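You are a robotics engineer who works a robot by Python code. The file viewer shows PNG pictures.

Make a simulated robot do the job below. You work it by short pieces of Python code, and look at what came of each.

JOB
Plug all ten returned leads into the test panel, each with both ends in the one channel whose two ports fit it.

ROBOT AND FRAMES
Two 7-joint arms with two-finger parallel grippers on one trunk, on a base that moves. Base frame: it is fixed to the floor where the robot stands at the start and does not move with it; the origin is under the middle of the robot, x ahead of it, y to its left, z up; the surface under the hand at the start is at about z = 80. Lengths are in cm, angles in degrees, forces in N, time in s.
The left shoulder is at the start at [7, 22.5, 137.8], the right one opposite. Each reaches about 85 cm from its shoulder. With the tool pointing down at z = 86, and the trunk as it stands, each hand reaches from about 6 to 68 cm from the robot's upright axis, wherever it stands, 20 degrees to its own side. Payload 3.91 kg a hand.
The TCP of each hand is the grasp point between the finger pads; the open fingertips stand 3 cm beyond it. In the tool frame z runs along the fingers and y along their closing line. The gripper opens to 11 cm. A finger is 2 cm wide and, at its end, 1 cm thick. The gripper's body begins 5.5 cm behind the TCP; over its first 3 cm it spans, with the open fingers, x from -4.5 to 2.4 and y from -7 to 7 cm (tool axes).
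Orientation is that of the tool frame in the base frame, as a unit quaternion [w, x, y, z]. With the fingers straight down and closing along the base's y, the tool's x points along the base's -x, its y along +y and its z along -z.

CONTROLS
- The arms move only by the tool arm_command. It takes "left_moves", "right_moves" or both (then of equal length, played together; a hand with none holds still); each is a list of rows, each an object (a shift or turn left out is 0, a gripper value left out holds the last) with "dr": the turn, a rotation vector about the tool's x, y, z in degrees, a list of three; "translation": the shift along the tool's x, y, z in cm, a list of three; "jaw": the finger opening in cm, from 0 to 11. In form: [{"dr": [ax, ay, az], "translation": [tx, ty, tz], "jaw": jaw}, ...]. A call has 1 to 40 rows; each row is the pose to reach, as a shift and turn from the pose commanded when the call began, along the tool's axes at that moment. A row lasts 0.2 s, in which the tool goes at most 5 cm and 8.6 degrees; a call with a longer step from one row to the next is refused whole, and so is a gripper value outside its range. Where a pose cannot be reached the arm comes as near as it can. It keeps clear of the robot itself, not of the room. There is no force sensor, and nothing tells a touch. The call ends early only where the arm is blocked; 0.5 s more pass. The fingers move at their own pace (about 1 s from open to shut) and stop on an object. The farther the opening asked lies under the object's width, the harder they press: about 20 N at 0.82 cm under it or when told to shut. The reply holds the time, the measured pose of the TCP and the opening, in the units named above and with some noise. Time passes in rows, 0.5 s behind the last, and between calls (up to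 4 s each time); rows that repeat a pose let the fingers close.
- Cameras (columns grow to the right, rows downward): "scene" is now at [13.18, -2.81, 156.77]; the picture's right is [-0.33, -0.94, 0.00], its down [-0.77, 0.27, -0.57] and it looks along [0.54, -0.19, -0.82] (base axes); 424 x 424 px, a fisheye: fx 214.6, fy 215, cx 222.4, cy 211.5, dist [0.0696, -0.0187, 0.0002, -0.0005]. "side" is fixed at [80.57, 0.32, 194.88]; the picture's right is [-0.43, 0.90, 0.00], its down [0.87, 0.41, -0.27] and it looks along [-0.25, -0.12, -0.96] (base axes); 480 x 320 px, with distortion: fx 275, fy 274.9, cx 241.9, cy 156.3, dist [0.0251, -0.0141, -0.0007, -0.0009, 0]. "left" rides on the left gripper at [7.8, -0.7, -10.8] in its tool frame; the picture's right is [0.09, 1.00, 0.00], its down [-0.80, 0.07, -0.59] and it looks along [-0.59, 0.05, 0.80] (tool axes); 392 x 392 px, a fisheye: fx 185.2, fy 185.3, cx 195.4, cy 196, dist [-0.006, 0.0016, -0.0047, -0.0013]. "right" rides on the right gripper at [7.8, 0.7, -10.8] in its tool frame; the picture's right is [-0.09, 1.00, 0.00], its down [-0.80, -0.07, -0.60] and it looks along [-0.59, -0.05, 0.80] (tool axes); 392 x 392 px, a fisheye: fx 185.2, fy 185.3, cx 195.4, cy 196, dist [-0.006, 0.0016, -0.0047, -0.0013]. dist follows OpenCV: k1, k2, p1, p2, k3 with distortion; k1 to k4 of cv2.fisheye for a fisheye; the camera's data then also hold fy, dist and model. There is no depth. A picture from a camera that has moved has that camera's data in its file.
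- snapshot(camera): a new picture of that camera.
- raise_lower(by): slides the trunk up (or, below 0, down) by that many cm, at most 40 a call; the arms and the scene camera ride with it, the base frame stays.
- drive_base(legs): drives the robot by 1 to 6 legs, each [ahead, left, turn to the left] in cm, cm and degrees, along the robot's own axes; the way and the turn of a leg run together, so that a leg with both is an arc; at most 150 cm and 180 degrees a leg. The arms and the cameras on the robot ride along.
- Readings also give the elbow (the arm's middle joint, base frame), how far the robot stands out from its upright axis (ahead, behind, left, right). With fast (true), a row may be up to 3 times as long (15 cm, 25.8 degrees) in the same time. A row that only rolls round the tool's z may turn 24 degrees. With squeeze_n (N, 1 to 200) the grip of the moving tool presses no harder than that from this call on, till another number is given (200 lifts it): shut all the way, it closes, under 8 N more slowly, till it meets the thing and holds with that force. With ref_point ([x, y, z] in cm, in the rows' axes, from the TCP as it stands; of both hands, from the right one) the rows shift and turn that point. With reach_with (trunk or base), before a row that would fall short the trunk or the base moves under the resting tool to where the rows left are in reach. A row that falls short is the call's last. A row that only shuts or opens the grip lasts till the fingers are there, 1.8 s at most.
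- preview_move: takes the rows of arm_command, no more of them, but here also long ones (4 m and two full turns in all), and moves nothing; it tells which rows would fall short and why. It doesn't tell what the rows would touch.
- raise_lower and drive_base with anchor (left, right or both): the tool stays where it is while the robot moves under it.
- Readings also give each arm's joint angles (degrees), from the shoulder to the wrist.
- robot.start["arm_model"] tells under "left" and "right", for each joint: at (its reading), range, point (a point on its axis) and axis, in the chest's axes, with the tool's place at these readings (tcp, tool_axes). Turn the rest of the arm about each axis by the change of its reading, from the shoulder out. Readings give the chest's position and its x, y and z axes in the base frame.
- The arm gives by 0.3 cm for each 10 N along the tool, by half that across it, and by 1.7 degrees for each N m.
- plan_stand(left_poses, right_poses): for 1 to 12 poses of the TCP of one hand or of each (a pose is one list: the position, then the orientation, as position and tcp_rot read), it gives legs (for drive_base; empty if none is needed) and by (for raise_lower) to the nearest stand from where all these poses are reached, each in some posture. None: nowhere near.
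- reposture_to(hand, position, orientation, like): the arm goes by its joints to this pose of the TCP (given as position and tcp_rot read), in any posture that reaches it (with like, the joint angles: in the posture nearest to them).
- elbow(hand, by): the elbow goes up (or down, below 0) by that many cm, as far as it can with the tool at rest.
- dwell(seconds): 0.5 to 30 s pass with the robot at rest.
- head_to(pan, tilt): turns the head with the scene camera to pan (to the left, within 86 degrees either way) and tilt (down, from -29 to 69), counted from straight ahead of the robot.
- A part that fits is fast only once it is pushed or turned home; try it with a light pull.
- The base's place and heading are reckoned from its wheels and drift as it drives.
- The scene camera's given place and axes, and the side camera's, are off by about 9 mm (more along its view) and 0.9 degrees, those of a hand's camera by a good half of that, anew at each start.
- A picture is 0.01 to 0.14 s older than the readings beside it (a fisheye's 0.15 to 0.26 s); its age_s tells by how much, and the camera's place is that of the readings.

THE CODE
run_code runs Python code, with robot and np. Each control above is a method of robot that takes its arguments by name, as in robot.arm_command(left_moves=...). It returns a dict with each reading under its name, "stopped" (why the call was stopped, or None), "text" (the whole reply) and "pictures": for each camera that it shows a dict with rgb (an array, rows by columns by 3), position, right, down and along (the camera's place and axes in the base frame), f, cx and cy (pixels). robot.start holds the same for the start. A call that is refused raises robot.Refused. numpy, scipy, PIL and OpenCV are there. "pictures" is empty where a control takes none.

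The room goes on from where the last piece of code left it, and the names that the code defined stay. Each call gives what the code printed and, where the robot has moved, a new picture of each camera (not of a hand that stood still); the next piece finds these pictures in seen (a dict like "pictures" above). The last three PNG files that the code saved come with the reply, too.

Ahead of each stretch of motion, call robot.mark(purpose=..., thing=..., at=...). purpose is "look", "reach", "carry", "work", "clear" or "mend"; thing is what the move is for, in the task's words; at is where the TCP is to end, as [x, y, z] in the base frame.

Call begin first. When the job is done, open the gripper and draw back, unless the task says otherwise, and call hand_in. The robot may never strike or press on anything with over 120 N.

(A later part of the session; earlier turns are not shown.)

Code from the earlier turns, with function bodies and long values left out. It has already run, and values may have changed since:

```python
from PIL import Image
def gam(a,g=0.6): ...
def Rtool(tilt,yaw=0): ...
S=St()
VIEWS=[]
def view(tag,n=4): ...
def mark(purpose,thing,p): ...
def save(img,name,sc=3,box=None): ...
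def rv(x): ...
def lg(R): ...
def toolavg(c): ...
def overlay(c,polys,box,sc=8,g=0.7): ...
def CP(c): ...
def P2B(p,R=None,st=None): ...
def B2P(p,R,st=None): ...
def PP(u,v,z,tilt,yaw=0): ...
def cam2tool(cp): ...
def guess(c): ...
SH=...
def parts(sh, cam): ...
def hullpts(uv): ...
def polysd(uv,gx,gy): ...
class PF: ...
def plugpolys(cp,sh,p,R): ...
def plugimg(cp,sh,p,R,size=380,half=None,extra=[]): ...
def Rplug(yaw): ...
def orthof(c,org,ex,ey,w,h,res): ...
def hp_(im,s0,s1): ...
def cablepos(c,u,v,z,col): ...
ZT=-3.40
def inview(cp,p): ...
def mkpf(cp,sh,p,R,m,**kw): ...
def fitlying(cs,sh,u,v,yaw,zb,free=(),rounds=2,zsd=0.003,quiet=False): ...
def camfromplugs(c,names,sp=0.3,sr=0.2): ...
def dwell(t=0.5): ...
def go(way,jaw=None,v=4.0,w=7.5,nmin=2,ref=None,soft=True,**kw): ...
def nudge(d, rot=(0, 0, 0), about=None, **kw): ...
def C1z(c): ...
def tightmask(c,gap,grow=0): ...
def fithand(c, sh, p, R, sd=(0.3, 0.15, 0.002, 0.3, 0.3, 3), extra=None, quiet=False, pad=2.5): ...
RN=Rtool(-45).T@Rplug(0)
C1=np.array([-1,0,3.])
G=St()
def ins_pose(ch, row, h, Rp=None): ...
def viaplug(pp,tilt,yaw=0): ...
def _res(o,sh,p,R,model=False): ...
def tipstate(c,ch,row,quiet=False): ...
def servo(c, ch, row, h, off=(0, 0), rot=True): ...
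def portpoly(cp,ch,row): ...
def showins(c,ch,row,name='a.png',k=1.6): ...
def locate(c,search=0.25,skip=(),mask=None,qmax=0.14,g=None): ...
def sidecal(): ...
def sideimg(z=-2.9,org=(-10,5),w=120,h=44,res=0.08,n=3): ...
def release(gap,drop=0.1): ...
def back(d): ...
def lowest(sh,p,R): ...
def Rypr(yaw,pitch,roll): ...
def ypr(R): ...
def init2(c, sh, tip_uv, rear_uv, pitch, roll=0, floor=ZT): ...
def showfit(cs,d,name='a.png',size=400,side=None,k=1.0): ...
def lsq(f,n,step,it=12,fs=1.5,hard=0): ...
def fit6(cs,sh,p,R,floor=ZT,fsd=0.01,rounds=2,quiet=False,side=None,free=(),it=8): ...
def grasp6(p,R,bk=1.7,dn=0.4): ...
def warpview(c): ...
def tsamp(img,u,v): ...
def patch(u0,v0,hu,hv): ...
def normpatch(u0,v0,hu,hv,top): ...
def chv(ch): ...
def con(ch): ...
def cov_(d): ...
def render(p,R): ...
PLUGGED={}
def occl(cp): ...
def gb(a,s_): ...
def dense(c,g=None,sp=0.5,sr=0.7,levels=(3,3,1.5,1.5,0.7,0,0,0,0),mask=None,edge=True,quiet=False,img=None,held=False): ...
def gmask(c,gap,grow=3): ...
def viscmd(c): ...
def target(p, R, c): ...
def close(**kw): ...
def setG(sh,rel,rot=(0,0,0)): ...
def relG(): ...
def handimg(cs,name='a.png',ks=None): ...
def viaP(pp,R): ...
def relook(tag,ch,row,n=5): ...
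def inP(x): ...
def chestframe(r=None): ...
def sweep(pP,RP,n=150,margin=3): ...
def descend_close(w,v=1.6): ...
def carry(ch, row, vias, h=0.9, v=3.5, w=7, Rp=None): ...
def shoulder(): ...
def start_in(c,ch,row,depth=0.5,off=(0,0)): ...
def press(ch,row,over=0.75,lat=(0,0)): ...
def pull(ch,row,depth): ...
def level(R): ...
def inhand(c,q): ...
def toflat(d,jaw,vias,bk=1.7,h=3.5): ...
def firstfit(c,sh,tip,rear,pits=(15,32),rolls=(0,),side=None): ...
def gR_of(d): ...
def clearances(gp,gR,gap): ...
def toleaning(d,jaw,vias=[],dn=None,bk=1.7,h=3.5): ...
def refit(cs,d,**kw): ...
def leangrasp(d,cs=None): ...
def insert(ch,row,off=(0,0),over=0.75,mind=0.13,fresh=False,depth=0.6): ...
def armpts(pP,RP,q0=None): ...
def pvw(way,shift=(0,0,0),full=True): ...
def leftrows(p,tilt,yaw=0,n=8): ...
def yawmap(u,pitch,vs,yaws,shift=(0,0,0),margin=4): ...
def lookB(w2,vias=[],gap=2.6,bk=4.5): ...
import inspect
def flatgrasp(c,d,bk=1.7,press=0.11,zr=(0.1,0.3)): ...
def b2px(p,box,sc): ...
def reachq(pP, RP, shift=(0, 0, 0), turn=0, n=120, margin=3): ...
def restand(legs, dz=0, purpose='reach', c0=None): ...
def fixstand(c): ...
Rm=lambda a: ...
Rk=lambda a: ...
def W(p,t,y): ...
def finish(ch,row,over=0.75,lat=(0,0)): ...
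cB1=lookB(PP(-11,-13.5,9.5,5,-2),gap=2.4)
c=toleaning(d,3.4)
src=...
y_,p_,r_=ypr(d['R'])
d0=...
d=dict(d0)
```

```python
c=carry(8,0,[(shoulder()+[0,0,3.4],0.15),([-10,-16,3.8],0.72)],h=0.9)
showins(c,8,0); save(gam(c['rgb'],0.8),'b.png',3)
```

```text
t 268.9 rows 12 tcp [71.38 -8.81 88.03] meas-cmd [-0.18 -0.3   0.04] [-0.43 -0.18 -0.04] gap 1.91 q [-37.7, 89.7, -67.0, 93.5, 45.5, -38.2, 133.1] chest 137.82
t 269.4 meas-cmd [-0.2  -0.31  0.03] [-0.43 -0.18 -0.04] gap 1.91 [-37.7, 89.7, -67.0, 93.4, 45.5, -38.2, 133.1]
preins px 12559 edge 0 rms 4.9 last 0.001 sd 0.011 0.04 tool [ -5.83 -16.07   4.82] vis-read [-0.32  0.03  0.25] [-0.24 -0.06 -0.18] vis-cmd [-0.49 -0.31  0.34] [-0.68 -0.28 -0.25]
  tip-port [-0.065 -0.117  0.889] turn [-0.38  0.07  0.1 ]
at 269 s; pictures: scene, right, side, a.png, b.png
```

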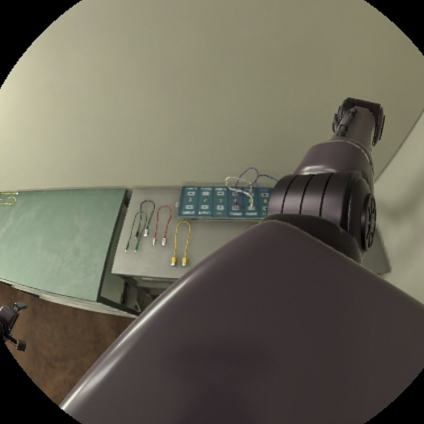

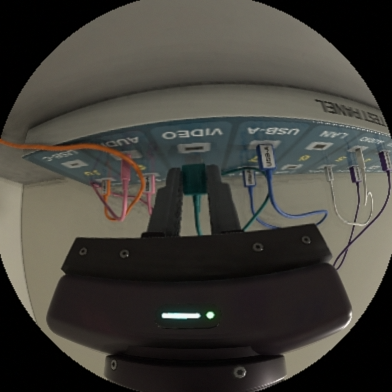

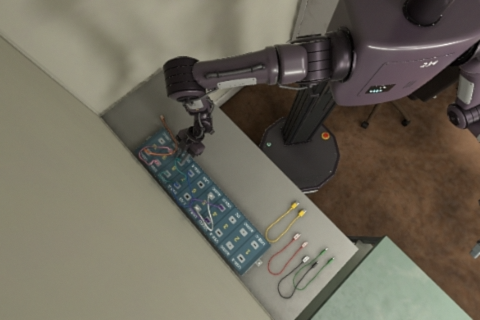

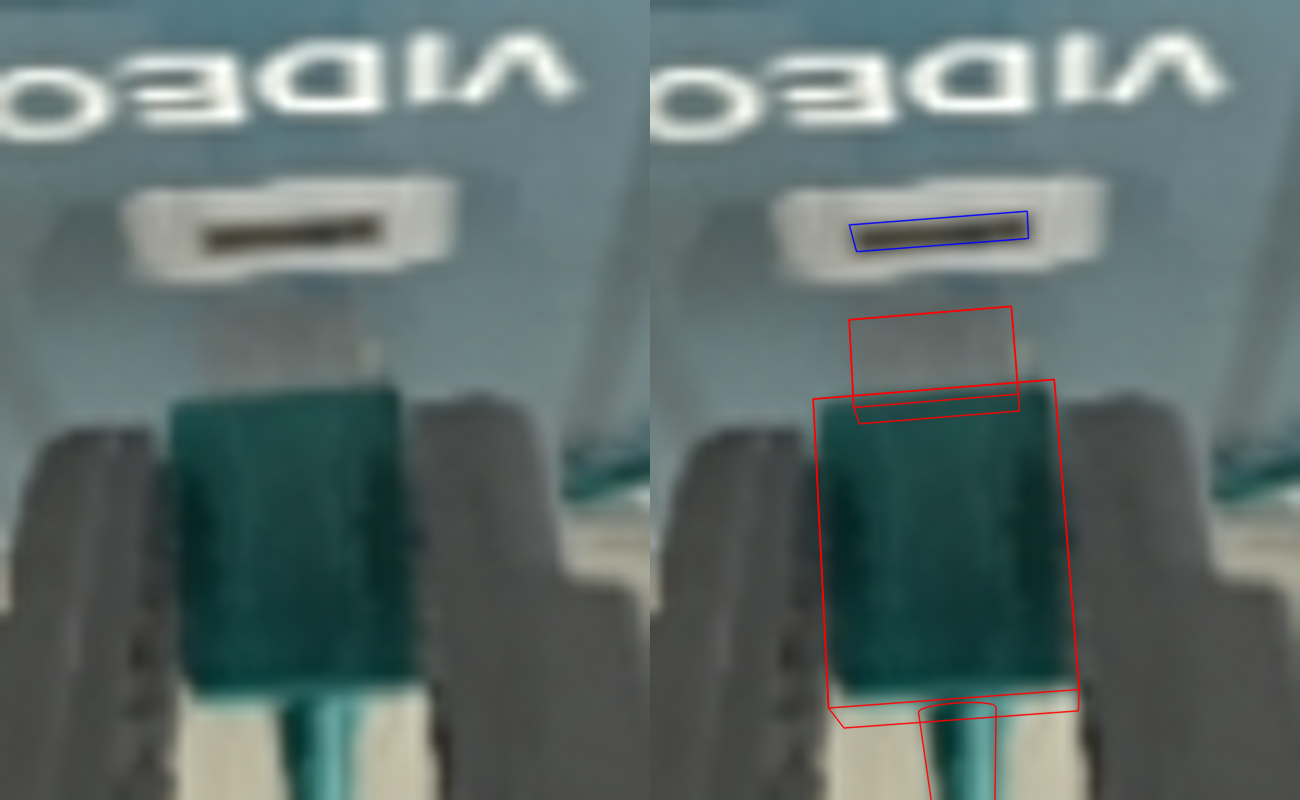

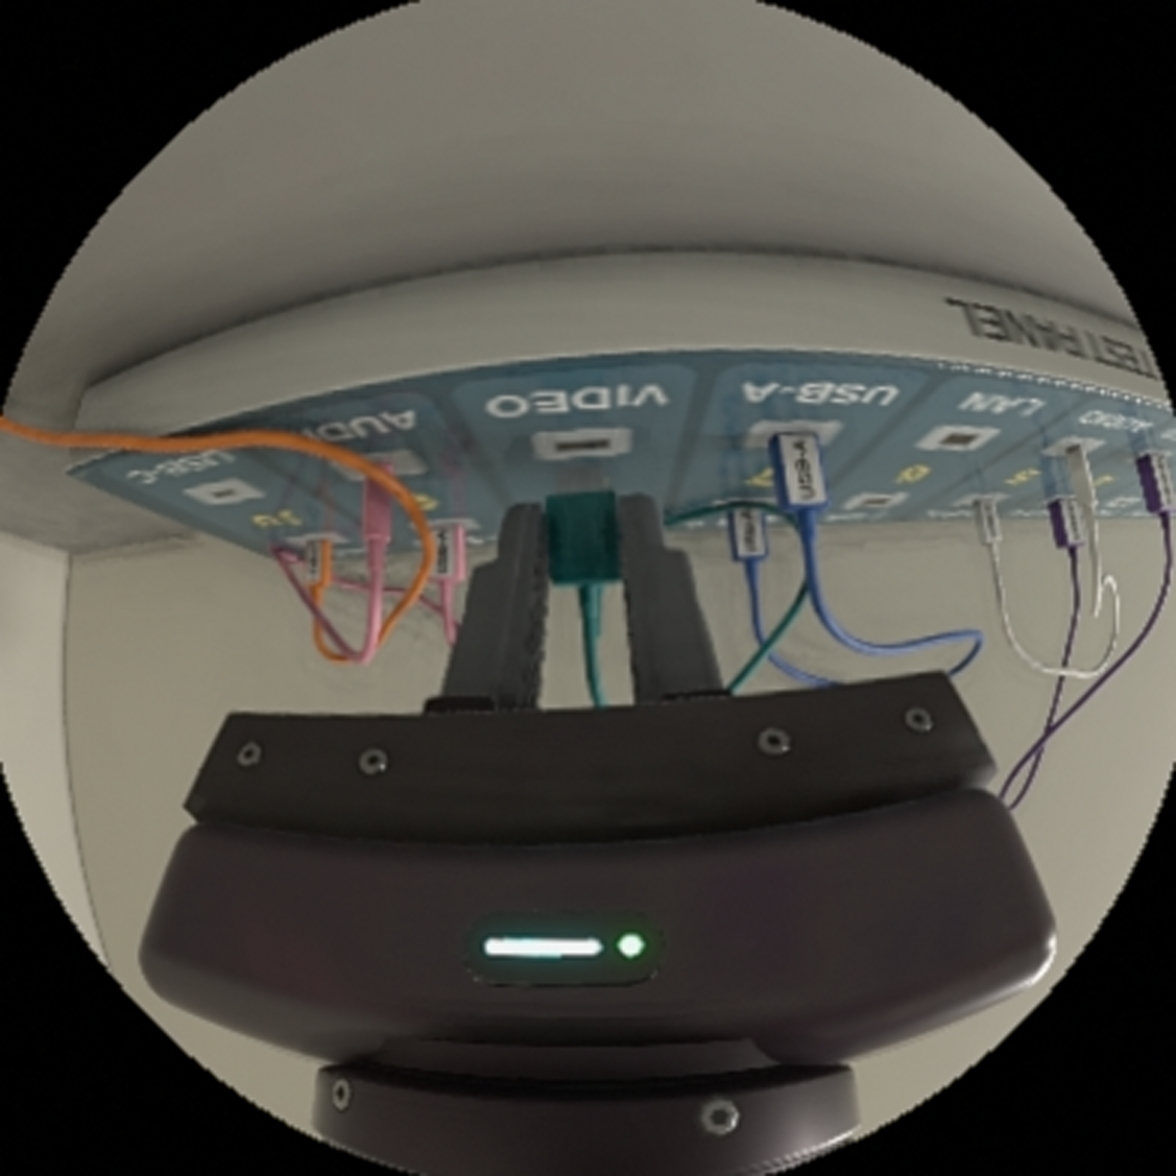

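```python
print([(v['i'],v['tag']) for v in VIEWS[45:58]])
ims=[]
for v in (VIEWS[47],VIEWS[54],c):
    c2=dict(v); c2['rgb']=v['rgb']*1.8; ims.append(overlay(c2,[],(172,140,218,215),11,0.8))
Image.fromarray(np.hstack(ims)).save('a.png')
```

```text
[(45, 'prepick'), (46, 'grip'), (47, 'preins'), (48, 'in'), (49, 'home'), (50, 'pull'), (51, 'B'), (52, 'prepick'), (53, 'grip'), (54, 'preins'), (55, 'in'), (56, 'home'), (57, 'pull')]
at 269 s; pictures: a.png
```

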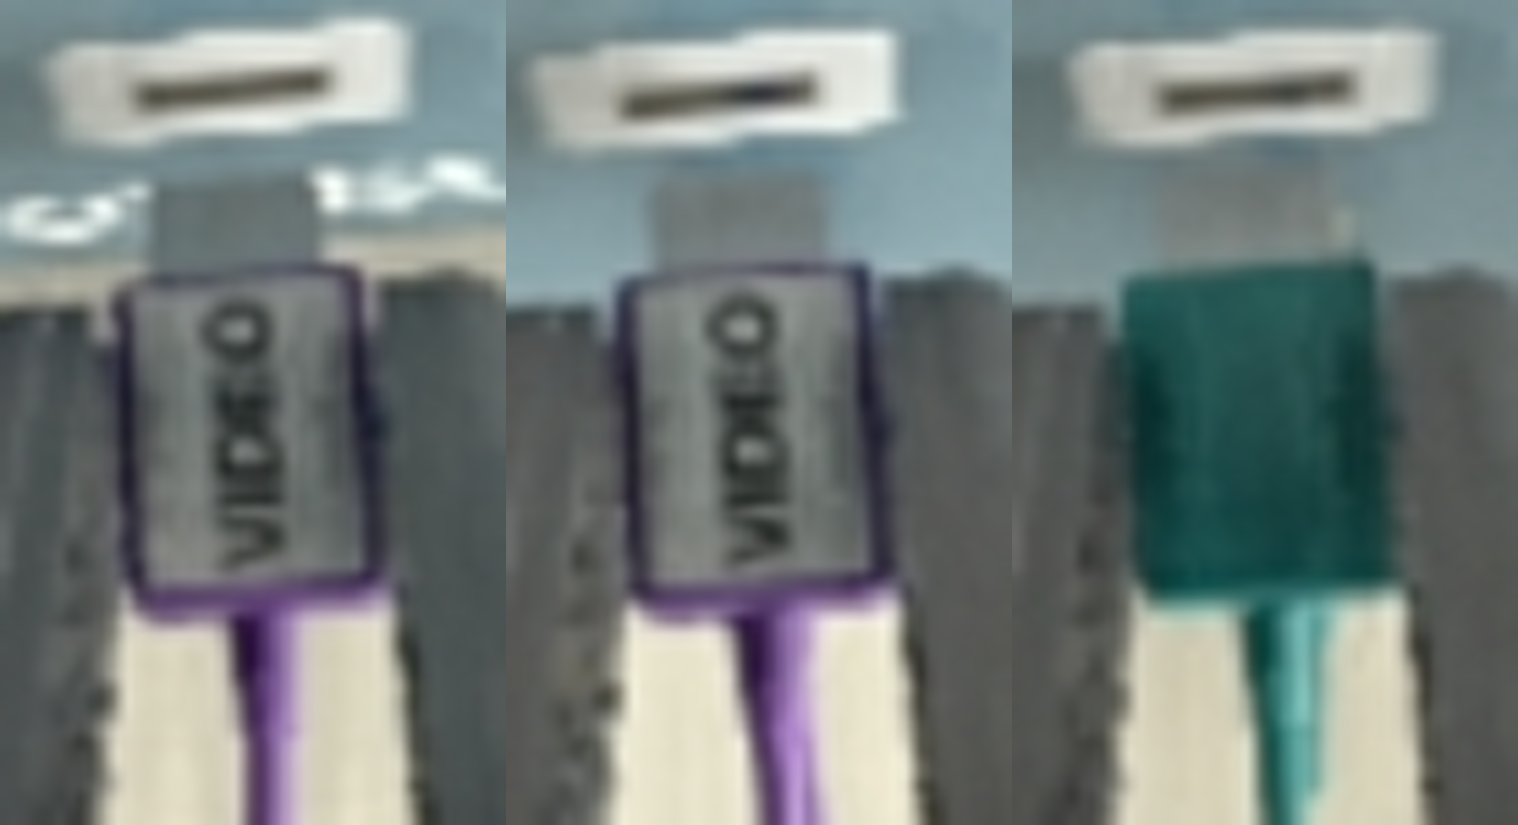

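```python
print(insert(8,0,mind=0.1))
```

```text
t 270.7 rows 6 tcp [71.74 -8.69 87.09] meas-cmd [ 0.12 -0.29  0.59] [-0.42 -0.56 -0.07] gap 1.91 q [-36.8, 86.9, -66.2, 90.6, 44.8, -37.4, 132.3] chest 137.82
in px 10685 edge 0 rms 4.7 last 0.002 sd 0.012 0.05 tool [ -5.7  -15.95   3.72] vis-read [-0.48 -0.01  0.19] [-0.22 -0.1  -0.09] vis-cmd [-0.42 -0.3   0.74] [-0.68 -0.69 -0.22]
  tip-port [ 0.1    0.034 -0.189] turn [ 0.   -0.41  0.04]
t 271.8 rows 5 tcp [71.59 -8.65 86.61] meas-cmd [-0.1  -0.25  1.03] [-0.41 -1.66 -0.24] gap 1.91 q [-36.4, 85.5, -65.9, 89.1, 44.6, -37.0, 131.9] chest 138.03
home px 9466 edge 3 rms 4.8 last 0.002 sd 0.014 0.05 tool [ -5.74 -15.95   3.2 ] vis-read [-0.41  0.02  0.12] [-0.23  0.16 -0.05] vis-cmd [-0.53 -0.3   1.13] [-0.59 -1.52 -0.29]
  tip-port [ 0.072  0.035 -0.71 ] turn [ 0.09 -0.54 -0.03]
NOT HOME
False
at 272 s; pictures: scene, right, side, a.png
```

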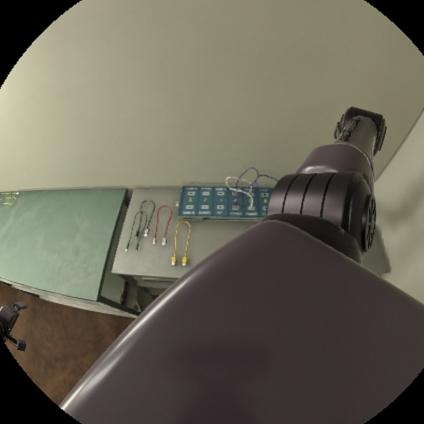

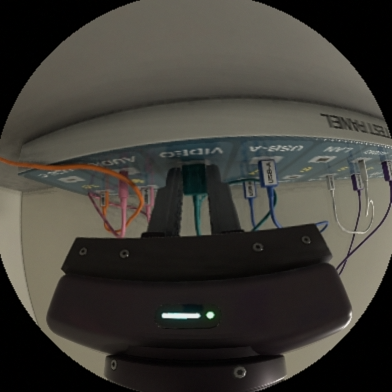

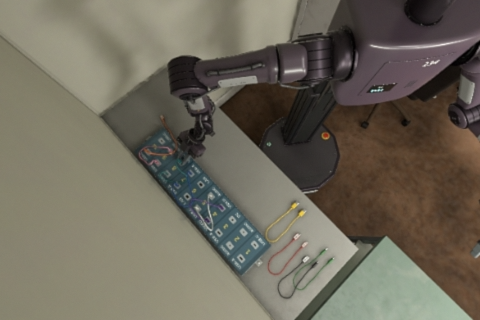

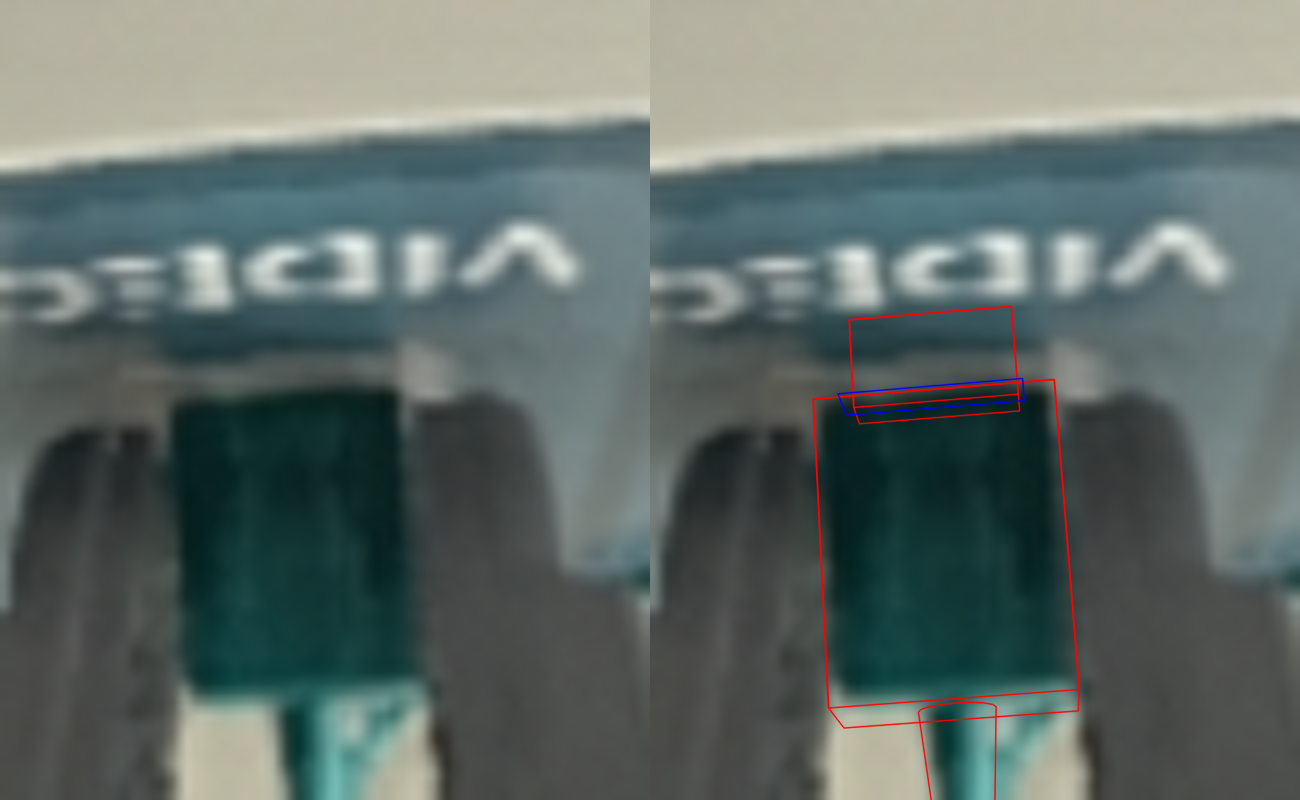

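```python
ims=[]
for v in (VIEWS[49],VIEWS[56],VIEWS[-1]):
    c2=dict(v); c2['rgb']=v['rgb']*2.2; ims.append(overlay(c2,[],(170,148,220,210),10,0.8)); print(cam2tool(v['cp'])[0].round(3),lg(cam2tool(v['cp'])[1]@Rtool(45,0).T).round(2),viscmd(v).round(2))
Image.fromarray(np.hstack(ims)).save('a.png')
```

```text
[1.278 9.637 3.14 ] [-0.16  0.24  0.15] [-0.57 -0.13  0.85]
[-5.77   9.655  3.129] [ 0.04  0.17 -0.32] [-0.53  0.04  0.73]
[ -5.737 -15.948   3.197] [-0.08 -0.13 -0.03] [-0.53 -0.3   1.13]
at 272 s; pictures: a.png
```

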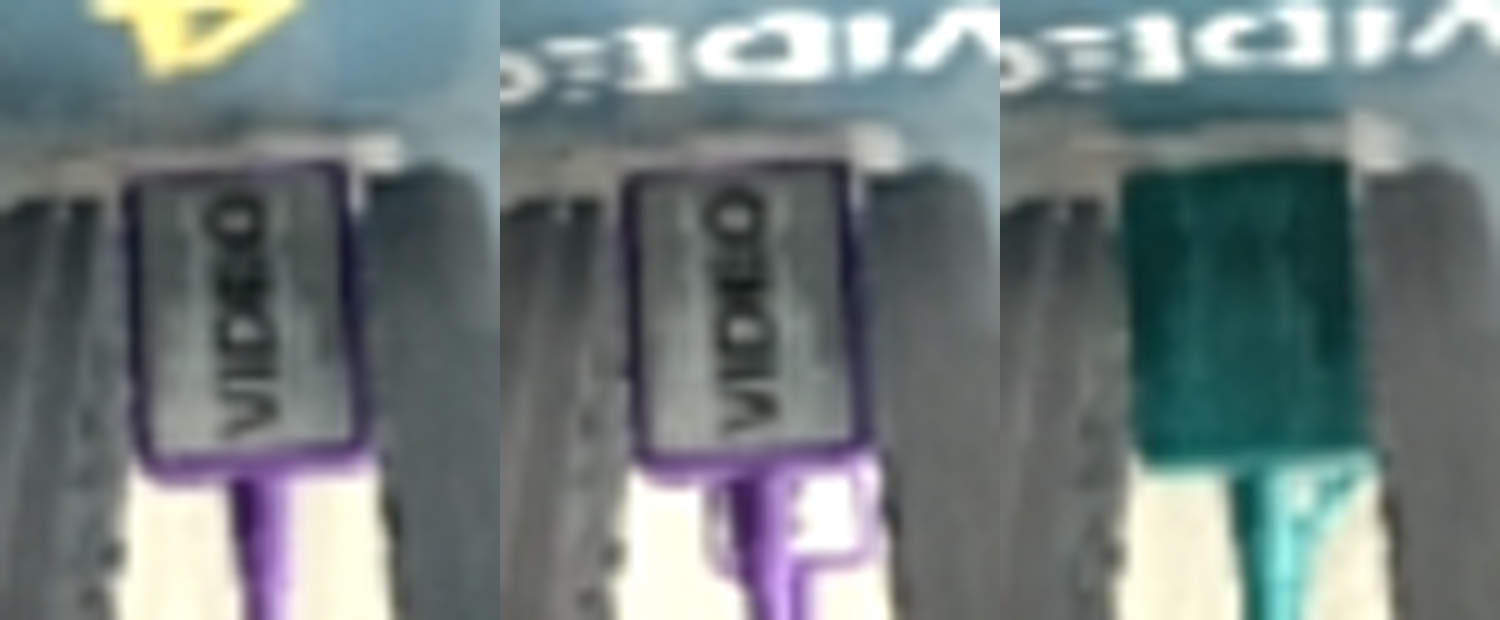

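```python
c=pull(8,0,0.68); e2,_=tipstate(c,8,0,True); showins(c,8,0); PLUGGED[(8,0)]=S.thing
```

```text
t 272.6 rows 3 tcp [71.6  -8.69 86.53] meas-cmd [-0.02 -0.29 -0.06] [-0.36 -0.07 -0.15] gap 1.91 q [-36.7, 86.7, -66.1, 90.5, 44.1, -37.1, 132.6] chest 137.88
pull px 9661 edge 2 rms 4.9 last 0.019 sd 0.014 0.05 tool [ -5.72 -15.94   3.21] vis-read [-0.48 -0.01  0.15] [-0.31 -0.47 -0.1 ] vis-cmd [-0.43 -0.29  0.13] [-0.72 -0.5  -0.28]
  tip-port [ 0.072  0.038 -0.714] turn [-0.04 -0.22 -0.03]
at 273 s; pictures: scene, side, a.png
```

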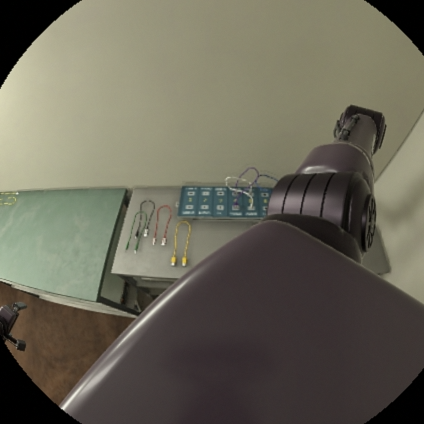

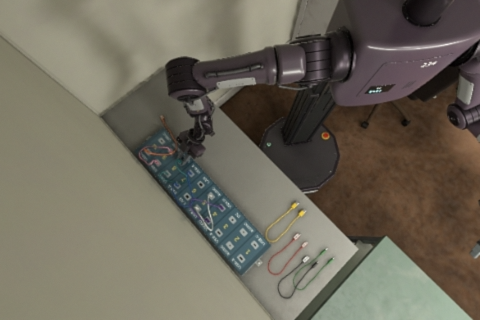

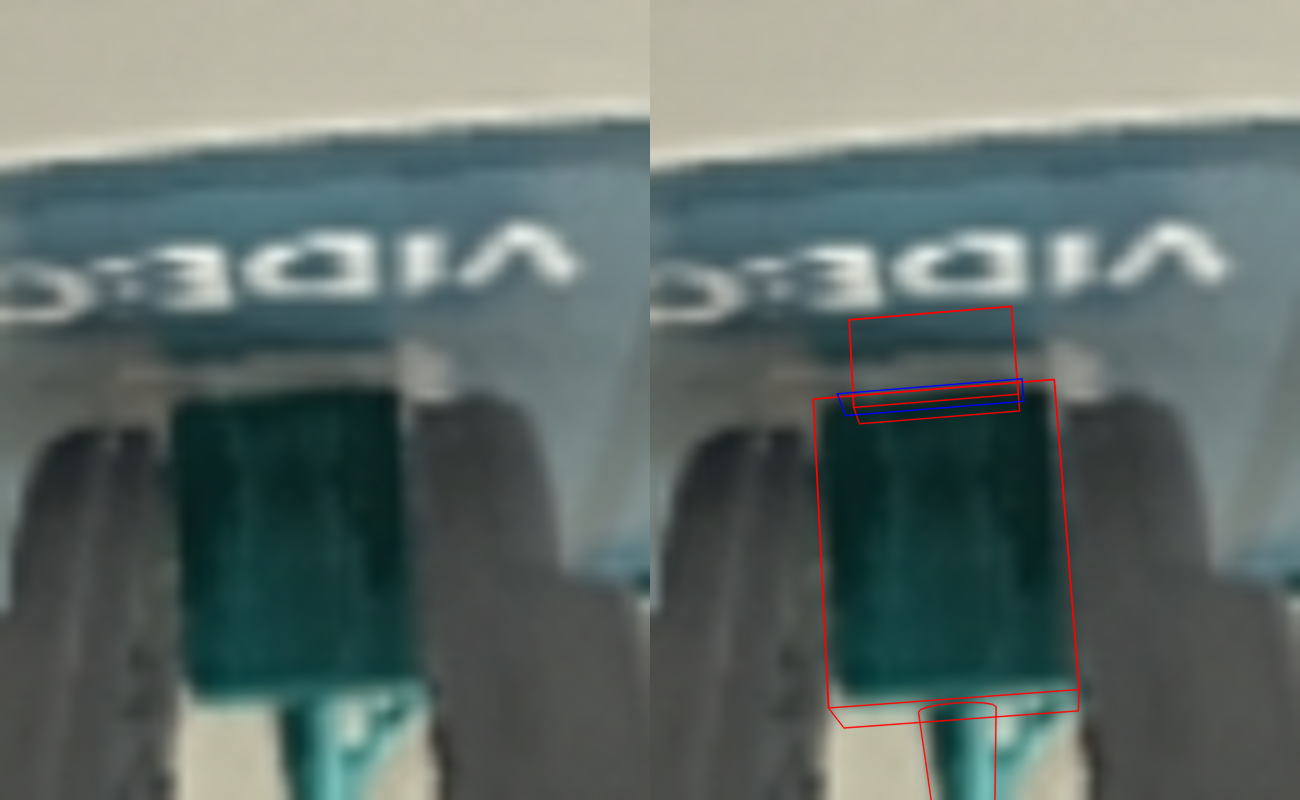

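```python
cM=[v for v in VIEWS if v['tag']=='mid'][-1]
d=firstfit(cM,SH['USBC'],(160+565/6,20+535/6),(160+635/6,20+522/6),pits=(15,25),rolls=(0,20))
d=fit6([cM,cB1],d['sh'],d['p'],d['R'],fsd=0.004); showfit([cM,cB1],d,k=1.4)
R=gR_of(d); gp,gR=grasp6(d['p'],R,1.65,0.42); clearances(gp,gR,2.6)
print((np.array([[x,y,z] for x in(-4.5,2.4) for y in(-7,7) for z in(-5.5,-8.5)])@gR.T+gp).round(1))
print(pvw([back(4.5),PP(-12,-30,9,0,40),P2B(gp+3.5*R[:,2],gR),P2B(gp,gR)]),reachq(gp,gR))
```

```text
shoulder [-10.817 -39.343  -3.031] ypr [71.5 16.1 -8.5] lowest 0.000 rms 0.274 sd [0.1  0.06 0.07 7.75 4.44 2.52] 1 {}
shoulder [-10.734 -39.429  -3.105] ypr [70.3 10.6 -0. ] lowest -0.000 rms 0.270 sd [0.05 0.04 0.08 7.33 2.27 1.82] 1 {}
shoulder [-10.891 -39.337  -2.965] ypr [ 72.3  18.9 -17.1] lowest 0.000 rms 0.276 sd [0.09 0.05 0.06 7.07 3.68 3.03] 1 {}
shoulder [-10.807 -39.328  -3.027] ypr [74.4 21.5 -9.9] lowest -0.028 rms 0.317 sd [0.1  0.05 0.08 8.25 5.14 2.91] 1 {}
shoulder [-10.974 -39.344  -2.962] ypr [ 68.4  14.7 -16.1] lowest 0.001 rms 0.363 sd [0.04 0.03 0.02 1.73 0.53 1.18] 2 {}
fingers over bench -0.15 body lowest 0.6 over panel 0.6 wrist [ -2. -30.  16.]
[[ -0.4 -33.3   0.6]
 [  0.7 -32.1   3.1]
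 [-13.3 -29.2   4.4]
 [-12.2 -28.    6.9]
 [ -1.3 -39.3   3.9]
 [ -0.2 -38.1   6.4]
 [-14.2 -35.2   7.7]
 [-13.1 -34.   10.2]]
every row is in reach (30, [8, 69, -117, 33, -20, 44, 65])
at 273 s; pictures: scene, side, a.png
```

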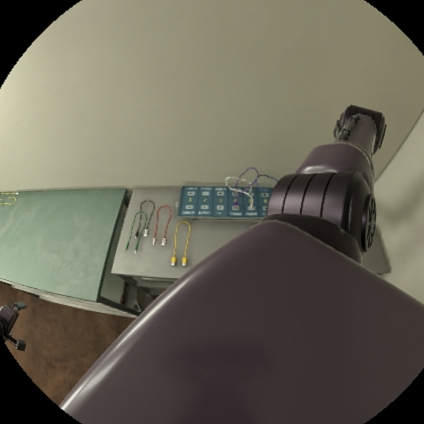

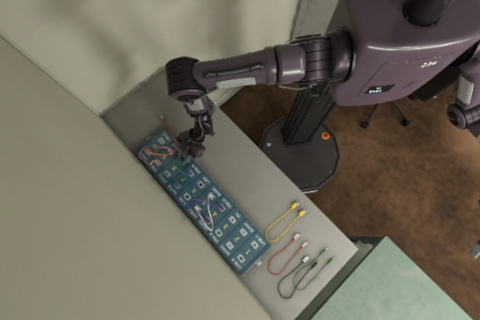

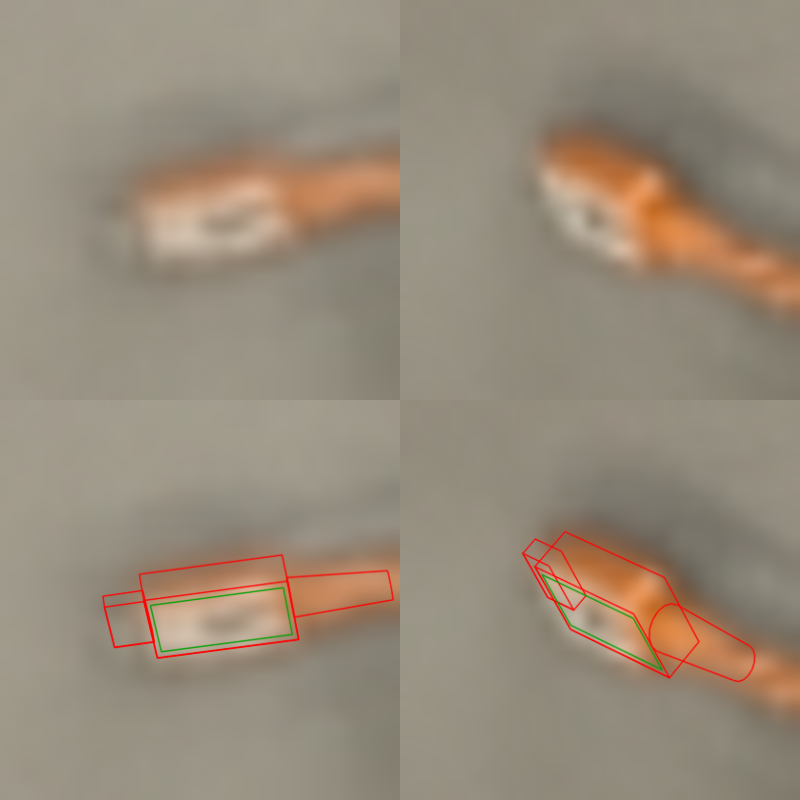

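```python
release(3.0); S.thing='orange USB-C to USB-C lead'; w2=PP(-13,-33,8,3,45); mark('reach',S.thing,P2B(gp))
go([back(4.5),PP(-12,-22,9,25,15),w2],jaw=2.8); cB2=view('B',6); dense(cB2,guess(cB2),sr=1.0)
d=fit6([cB2,cB1],d['sh'],d['p'],d['R'],fsd=0.004); showfit([cB2,cB1],d,k=1.3); save(gam(cB2['rgb'],0.8),'b.png',3)
```

```text
t 273.5 rows 2 tcp [71.67 -8.59 86.71] meas-cmd [ 0.05 -0.19  0.22] [-0.47 -0.3  -0.07] gap 3.01 q [-36.7, 86.6, -66.0, 90.4, 44.4, -37.3, 132.3] chest 137.94
t 276.4 rows 13 tcp [ 63.6  -25.93  91.74] meas-cmd [-0.2  -0.21  0.23] [-0.22 -0.33 -0.21] gap 2.81 q [-49.1, 93.3, -81.7, 72.8, 45.3, 13.3, 116.0] chest 138.13
B px 1170 edge 31 rms 4.3 last 0.002 sd 0.133 0.27 tool [-13.57 -33.07   8.42] vis-read [-0.38  0.22  0.2 ] [ 0.29 -0.22 -0.36] vis-cmd [-0.57 -0.07  0.42] [ 0.01 -0.59 -0.54]
shoulder [-10.864 -39.496  -3.062] ypr [74.3 18.1 -4.9] lowest -0.001 rms 0.381 sd [0.01 0.01 0.01 1.07 0.3  0.28] 2 {}
at 276 s; pictures: scene, right, side, a.png, b.png
```

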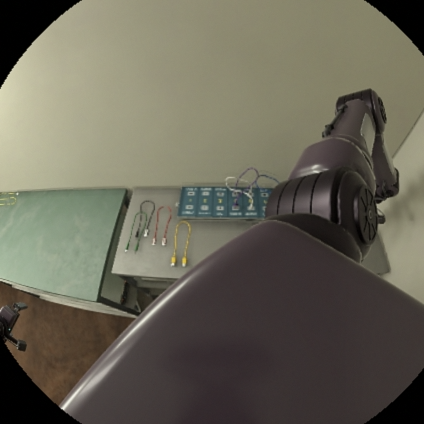

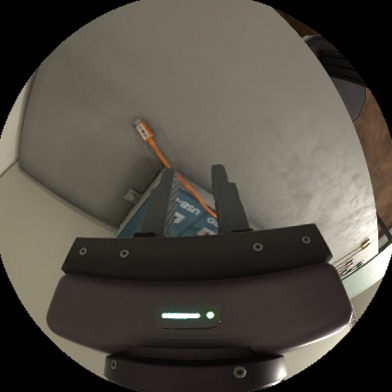

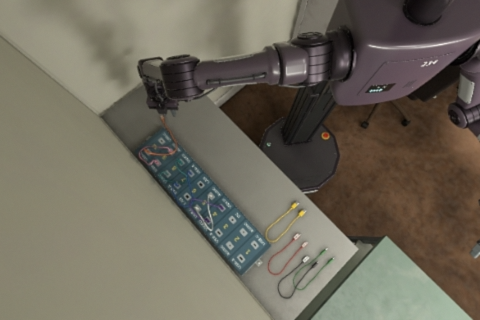

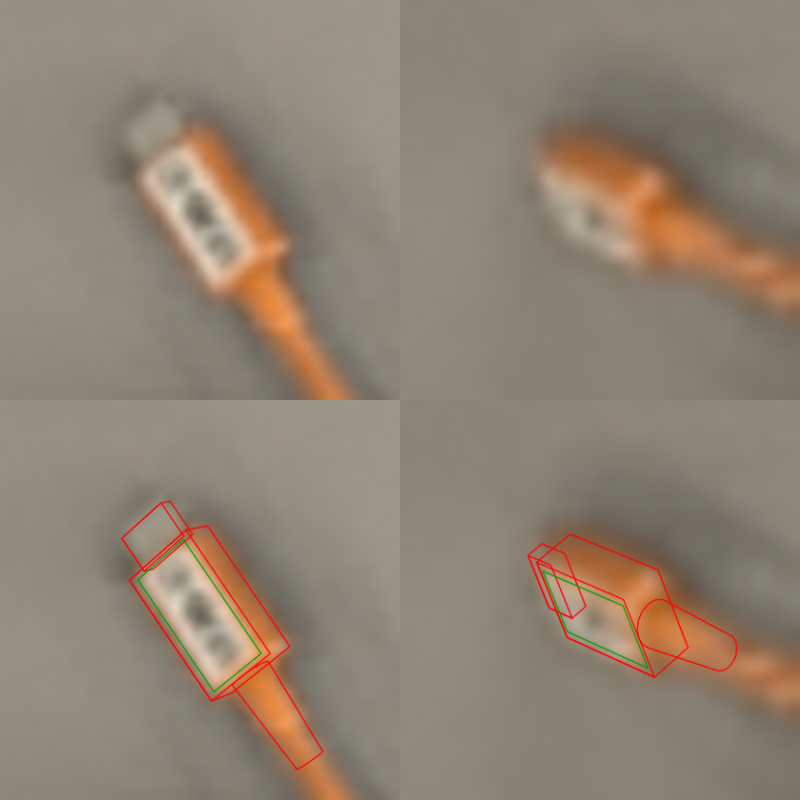

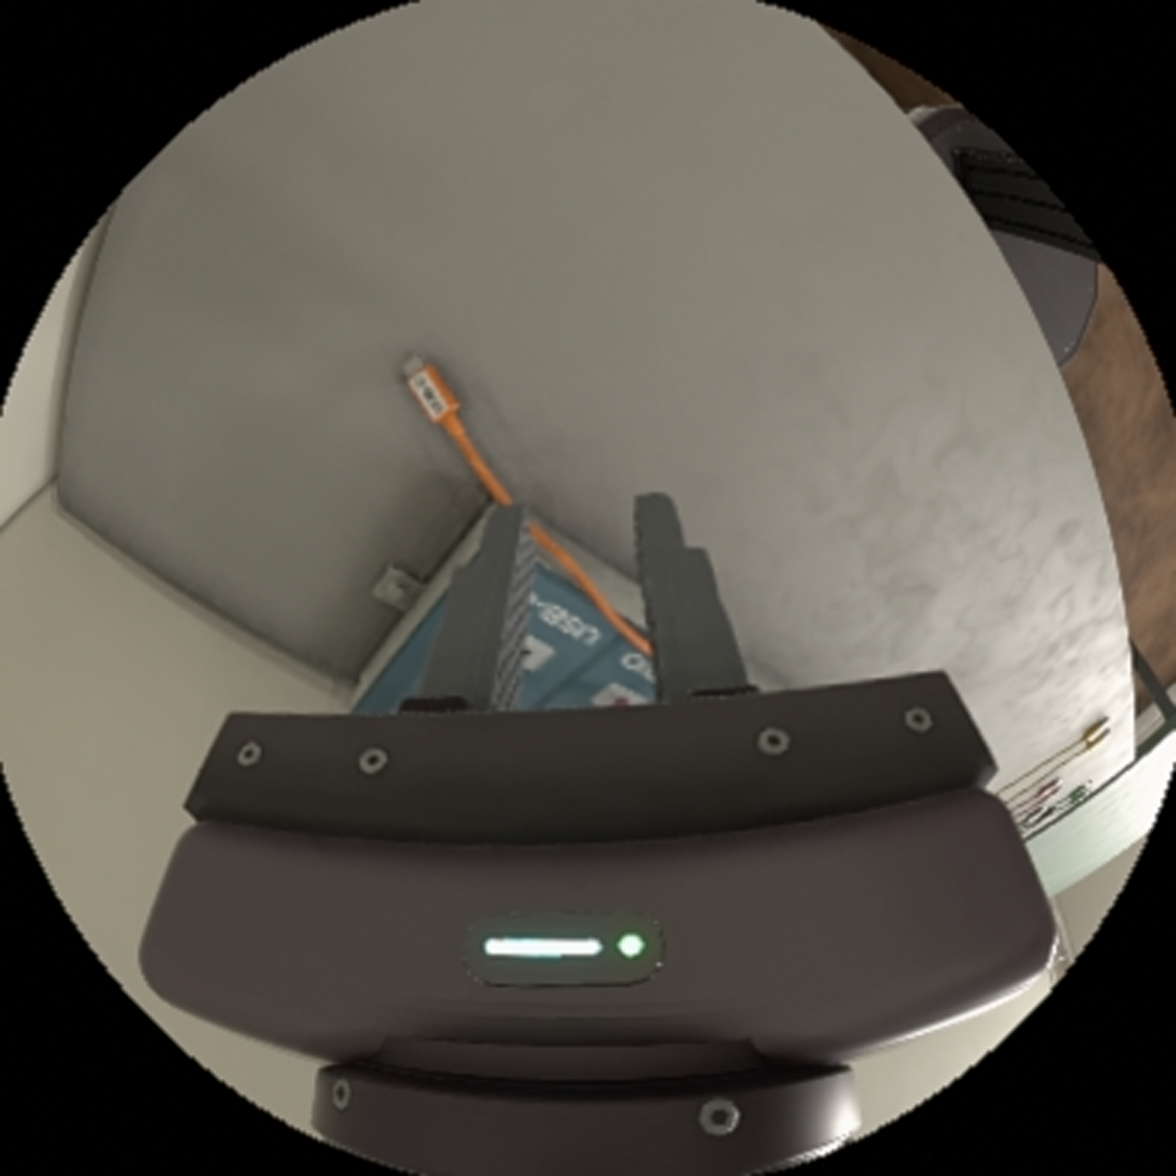

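```python
def fit6m(cs,sh,p,R,floor=ZT,fsd=0.004,osd=0.15,rounds=2,it=8,rsd=None,quiet=False):
    # the first picture fixes the place; the others may each be shifted a little
    sh=dict(sh); offs=np.zeros((len(cs),3))
    for rd in range(rounds):
        pf=[mkpf(CP(c),sh,p+o,R,gmask(c,c['gap'],0)) for c,o in zip(cs,offs)]
        un=lambda x:(p+x[:3],R@rv(x[3:6]),offs+np.r_[0,0,0,x[6:]].reshape(-1,3))
        pr=np.r_[1,1,1,rsd or (30 if sh['k']=='box' else 0.1),30,30]
        def f(x):
            p_,R_,o_=un(x); return np.r_[np.concatenate([q.res(sh,p_+o,R_) for q,o in zip(pf,o_) if q]),0 if floor is None else (lowest(sh,p_,R_)-floor)/fsd,x[:6]/pr,o_[1:].ravel()/osd]
        n=3*len(cs)+3; x,sd,e=lsq(f,n,np.r_[.015,.015,.015,.6,.6,.4,np.full(n-6,.015)],it=it,hard=1); p,R,offs=un(x)
    if not quiet: print('shoulder',p.round(3),'ypr',ypr(R).round(1),'rms %.4f'%np.abs(e).mean(),'sd',sd[:6].round(2),'offs',offs[1:].round(2).tolist())
    return dict(sh=sh,p=p,R=R,rms=np.abs(e).mean())
rs=[fit6m([cB2,cB1,cM],d['sh'],d['p']+[0,0,0.01*abs(r0+5)],Rypr(74,18,r0)) for r0 in (-5,-14,-22)]
d=min(rs,key=lambda a:a['rms']); showfit([cB2,cB1],d,k=1.3)
R=gR_of(d); gp,gR=grasp6(d['p'],R,1.65,0.42); clearances(gp,gR,2.4)
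print((np.array([[x,y,z] for x in(-4.5,2.4) for y in(-7,7) for z in(-5.5,-8.5)])@gR.T+gp).round(1))
```

```text
shoulder [-10.854 -39.519  -3.094] ypr [72.9 14.9 -1.7] rms 0.2303 sd [0.01 0.01 0.01 1.3  0.65 0.32] offs [[0.13, -0.44, -0.21], [0.09, 0.06, 0.04]]
shoulder [-10.867 -39.503  -3.069] ypr [73.9 17.3 -4.7] rms 0.2308 sd [0.01 0.01 0.01 1.29 0.6  0.34] offs [[0.02, -0.0, 0.03], [0.08, 0.06, 0.05]]
shoulder [-10.849 -39.516  -3.092] ypr [73.4 15.6 -2. ] rms 0.2322 sd [0.01 0.01 0.01 1.28 0.64 0.34] offs [[0.03, -0.13, 0.01], [0.09, 0.07, 0.04]]
fingers over bench 0.26 body lowest 2.3 over panel 2.3 wrist [ -7. -28.  16.]
[[ -1.4 -33.    2.3]
 [ -0.9 -31.5   4.9]
 [-14.8 -28.9   2.7]
 [-14.3 -27.5   5.3]
 [ -3.  -38.7   5.8]
 [ -2.5 -37.3   8.4]
 [-16.4 -34.7   6.2]
 [-15.9 -33.3   8.8]]
at 276 s; pictures: a.png
```

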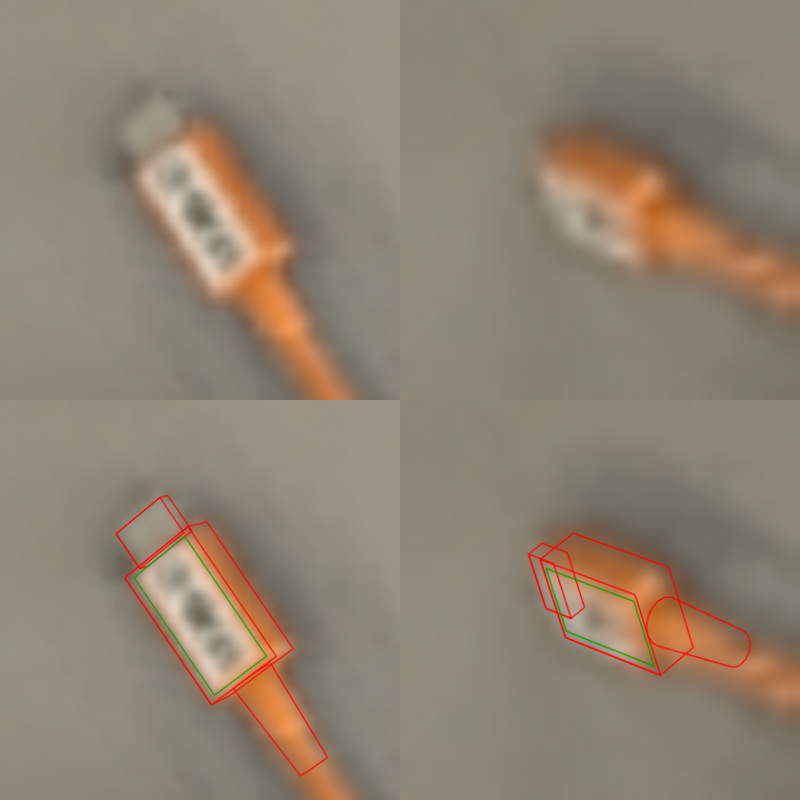

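```python
d=rs[1]; d['R']=Rypr(73.4,16,-3); S.DP=np.array([-0.4,-0.12,0.32])
c=toleaning(d,2.6,bk=1.65); d=fit6m([c,cB2,cB1],d['sh'],d['p'],d['R']); showfit([c,cB2],d,k=1.3)
```

```text
fingers over bench 0.27 body lowest 2.4 over panel 2.4 wrist [ -7. -29.  17.]
t 278.3 rows 9 tcp [ 66.91 -31.1   86.77] meas-cmd [-0.05 -0.16  0.13] [-0.2   0.07 -0.11] gap 2.58 q [-33.5, 83.8, -61.4, 57.1, -24.3, 17.7, 59.1] chest 138.13
prepick px 0 edge 12 rms 0.0 last 0.0 sd 0.5 0.75 tool [-10.03 -38.41   3.4 ] vis-read [-0.17 -0.03  0.11] [-0.12  0.32 -0.11] vis-cmd [-0.24 -0.21  0.28] [-0.28  0.31 -0.13]
shoulder [-10.696 -39.699  -3.053] ypr [73.5 17.8 -6.6] rms 0.2644 sd [0.01 0.01 0.01 0.9  0.4  0.15] offs [[0.16, 0.22, -0.8], [-0.1, 0.05, -0.14]]
at 278 s; pictures: scene, right, side, a.png
```

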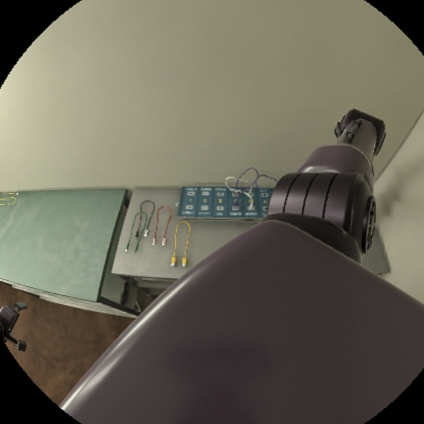

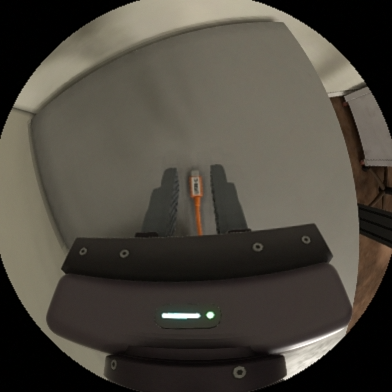

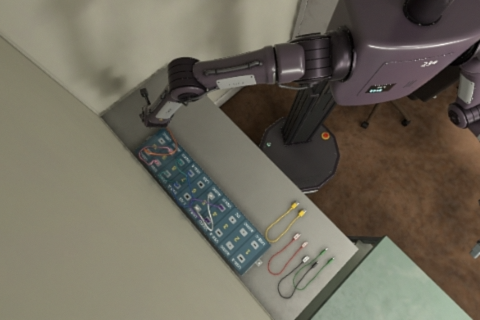

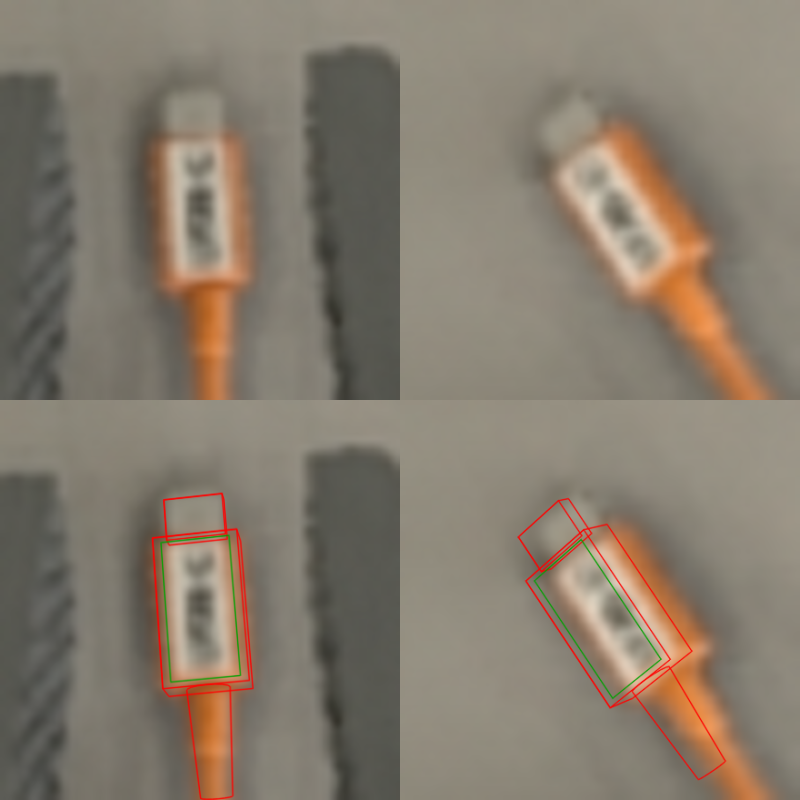

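```python
def fingerlow(p,R,gap):
    pts=np.array([[x,y,3] for x in(-1,1) for y in(-gap/2-1,gap/2+1)])@R.T+p; return pts[:,2].min()-ZT
def touchgrasp(c,d,bk=1.65,press=0.11,R=None,D=None,DR=None):
    # leaning plug: the fingertips go down to the bench beside it
    R=gR_of(d) if R is None else R; gp,gR=grasp6(d['p'],R,bk,0.4); gp=gp-R[:,2]*fingerlow(gp,gR,d['sh']['W'])/R[2,2]
    t=cam2tool(c['cp']); cm=B2P(*c['cmd'],c['stand']); D=t[0]-cm[0] if D is None else np.array(D,float); D[2]=np.clip(D[2],0.15,0.36)+press
    DR=0.7*lg(t[1]@cm[1].T) if DR is None else np.array(DR)
    w=P2B(gp-D,rv(-DR)@gR); mark('reach',S.thing,w[0]); descend_close(w)
    cg=view('grip',8); g=guess(cg); gx=guess(c); dense(cg,(g[0]+c['cp'][0]-gx[0],c['cp'][1]@gx[1].T@g[1]),sp=0.15,sr=0.25)
    t=cam2tool(cg['cp']); fl=fingerlow(*t,cg['gap']); print('finger over bench by the picture %.3f'%fl,'read z',toolavg(cg)[0][2].round(2))
    cg['cp']=(cg['cp'][0]-[0,0,fl-0.012],cg['cp'][1]); G.sh=d['sh']; p,R=inhand(cg,d); rel=RN.T@(p-C1); e=lg(RN.T@R); tp=np.tan(np.radians(ypr(d['R'])[1]))
    a,n=rel[0],rel[2]
    for k in range(2):
        setG(d['sh'],[a,0.005,n],(0,e[1],0)); G.p,G.R=fithand(cg,G.sh,G.p,G.R,sd=(0.3,0.02,0.002,0.01,0.01,0.2),quiet=True); a2=relG()[0][0]; n+=(a2-a)*tp; a=a2
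    setG(d['sh'],[a,relG()[0][1],n],(0,e[1],0)); print(relG()); handimg([cg]); return cg
d['R']=Rypr(73.5,17,-3); d['p'][2]+=ZT-lowest(d['sh'],d['p'],d['R'])
cg=touchgrasp(c,d)
```

```text
t 280.4 rows 6 tcp [ 67.03 -30.26  83.14] meas-cmd [-0.04 -0.23  0.22] [-0.15 -0.01 -0.27] gap 1.12 q [-26.9, 76.1, -60.8, 48.1, -28.9, 16.9, 52.8] chest 138.12
grip px 0 edge 10 rms 0.0 last 0.0 sd 0.15 0.21 tool [ -9.95 -37.53  -0.2 ] vis-read [-0.23  0.01  0.16] [0.04 0.4  0.01] vis-cmd [-0.26 -0.23  0.4 ] [-0.07  0.3  -0.22]
finger over bench by the picture 0.008 read z 83.16
rel C1 [1.627 0.023 0.736] tip [2.227 0.025 0.737] [ 0.1 -0.1  0.1]
(array([1.52 , 0.026, 0.703]), array([ 0. , -0.1, -0. ]))
at 280 s; pictures: scene, right, side, a.png
```

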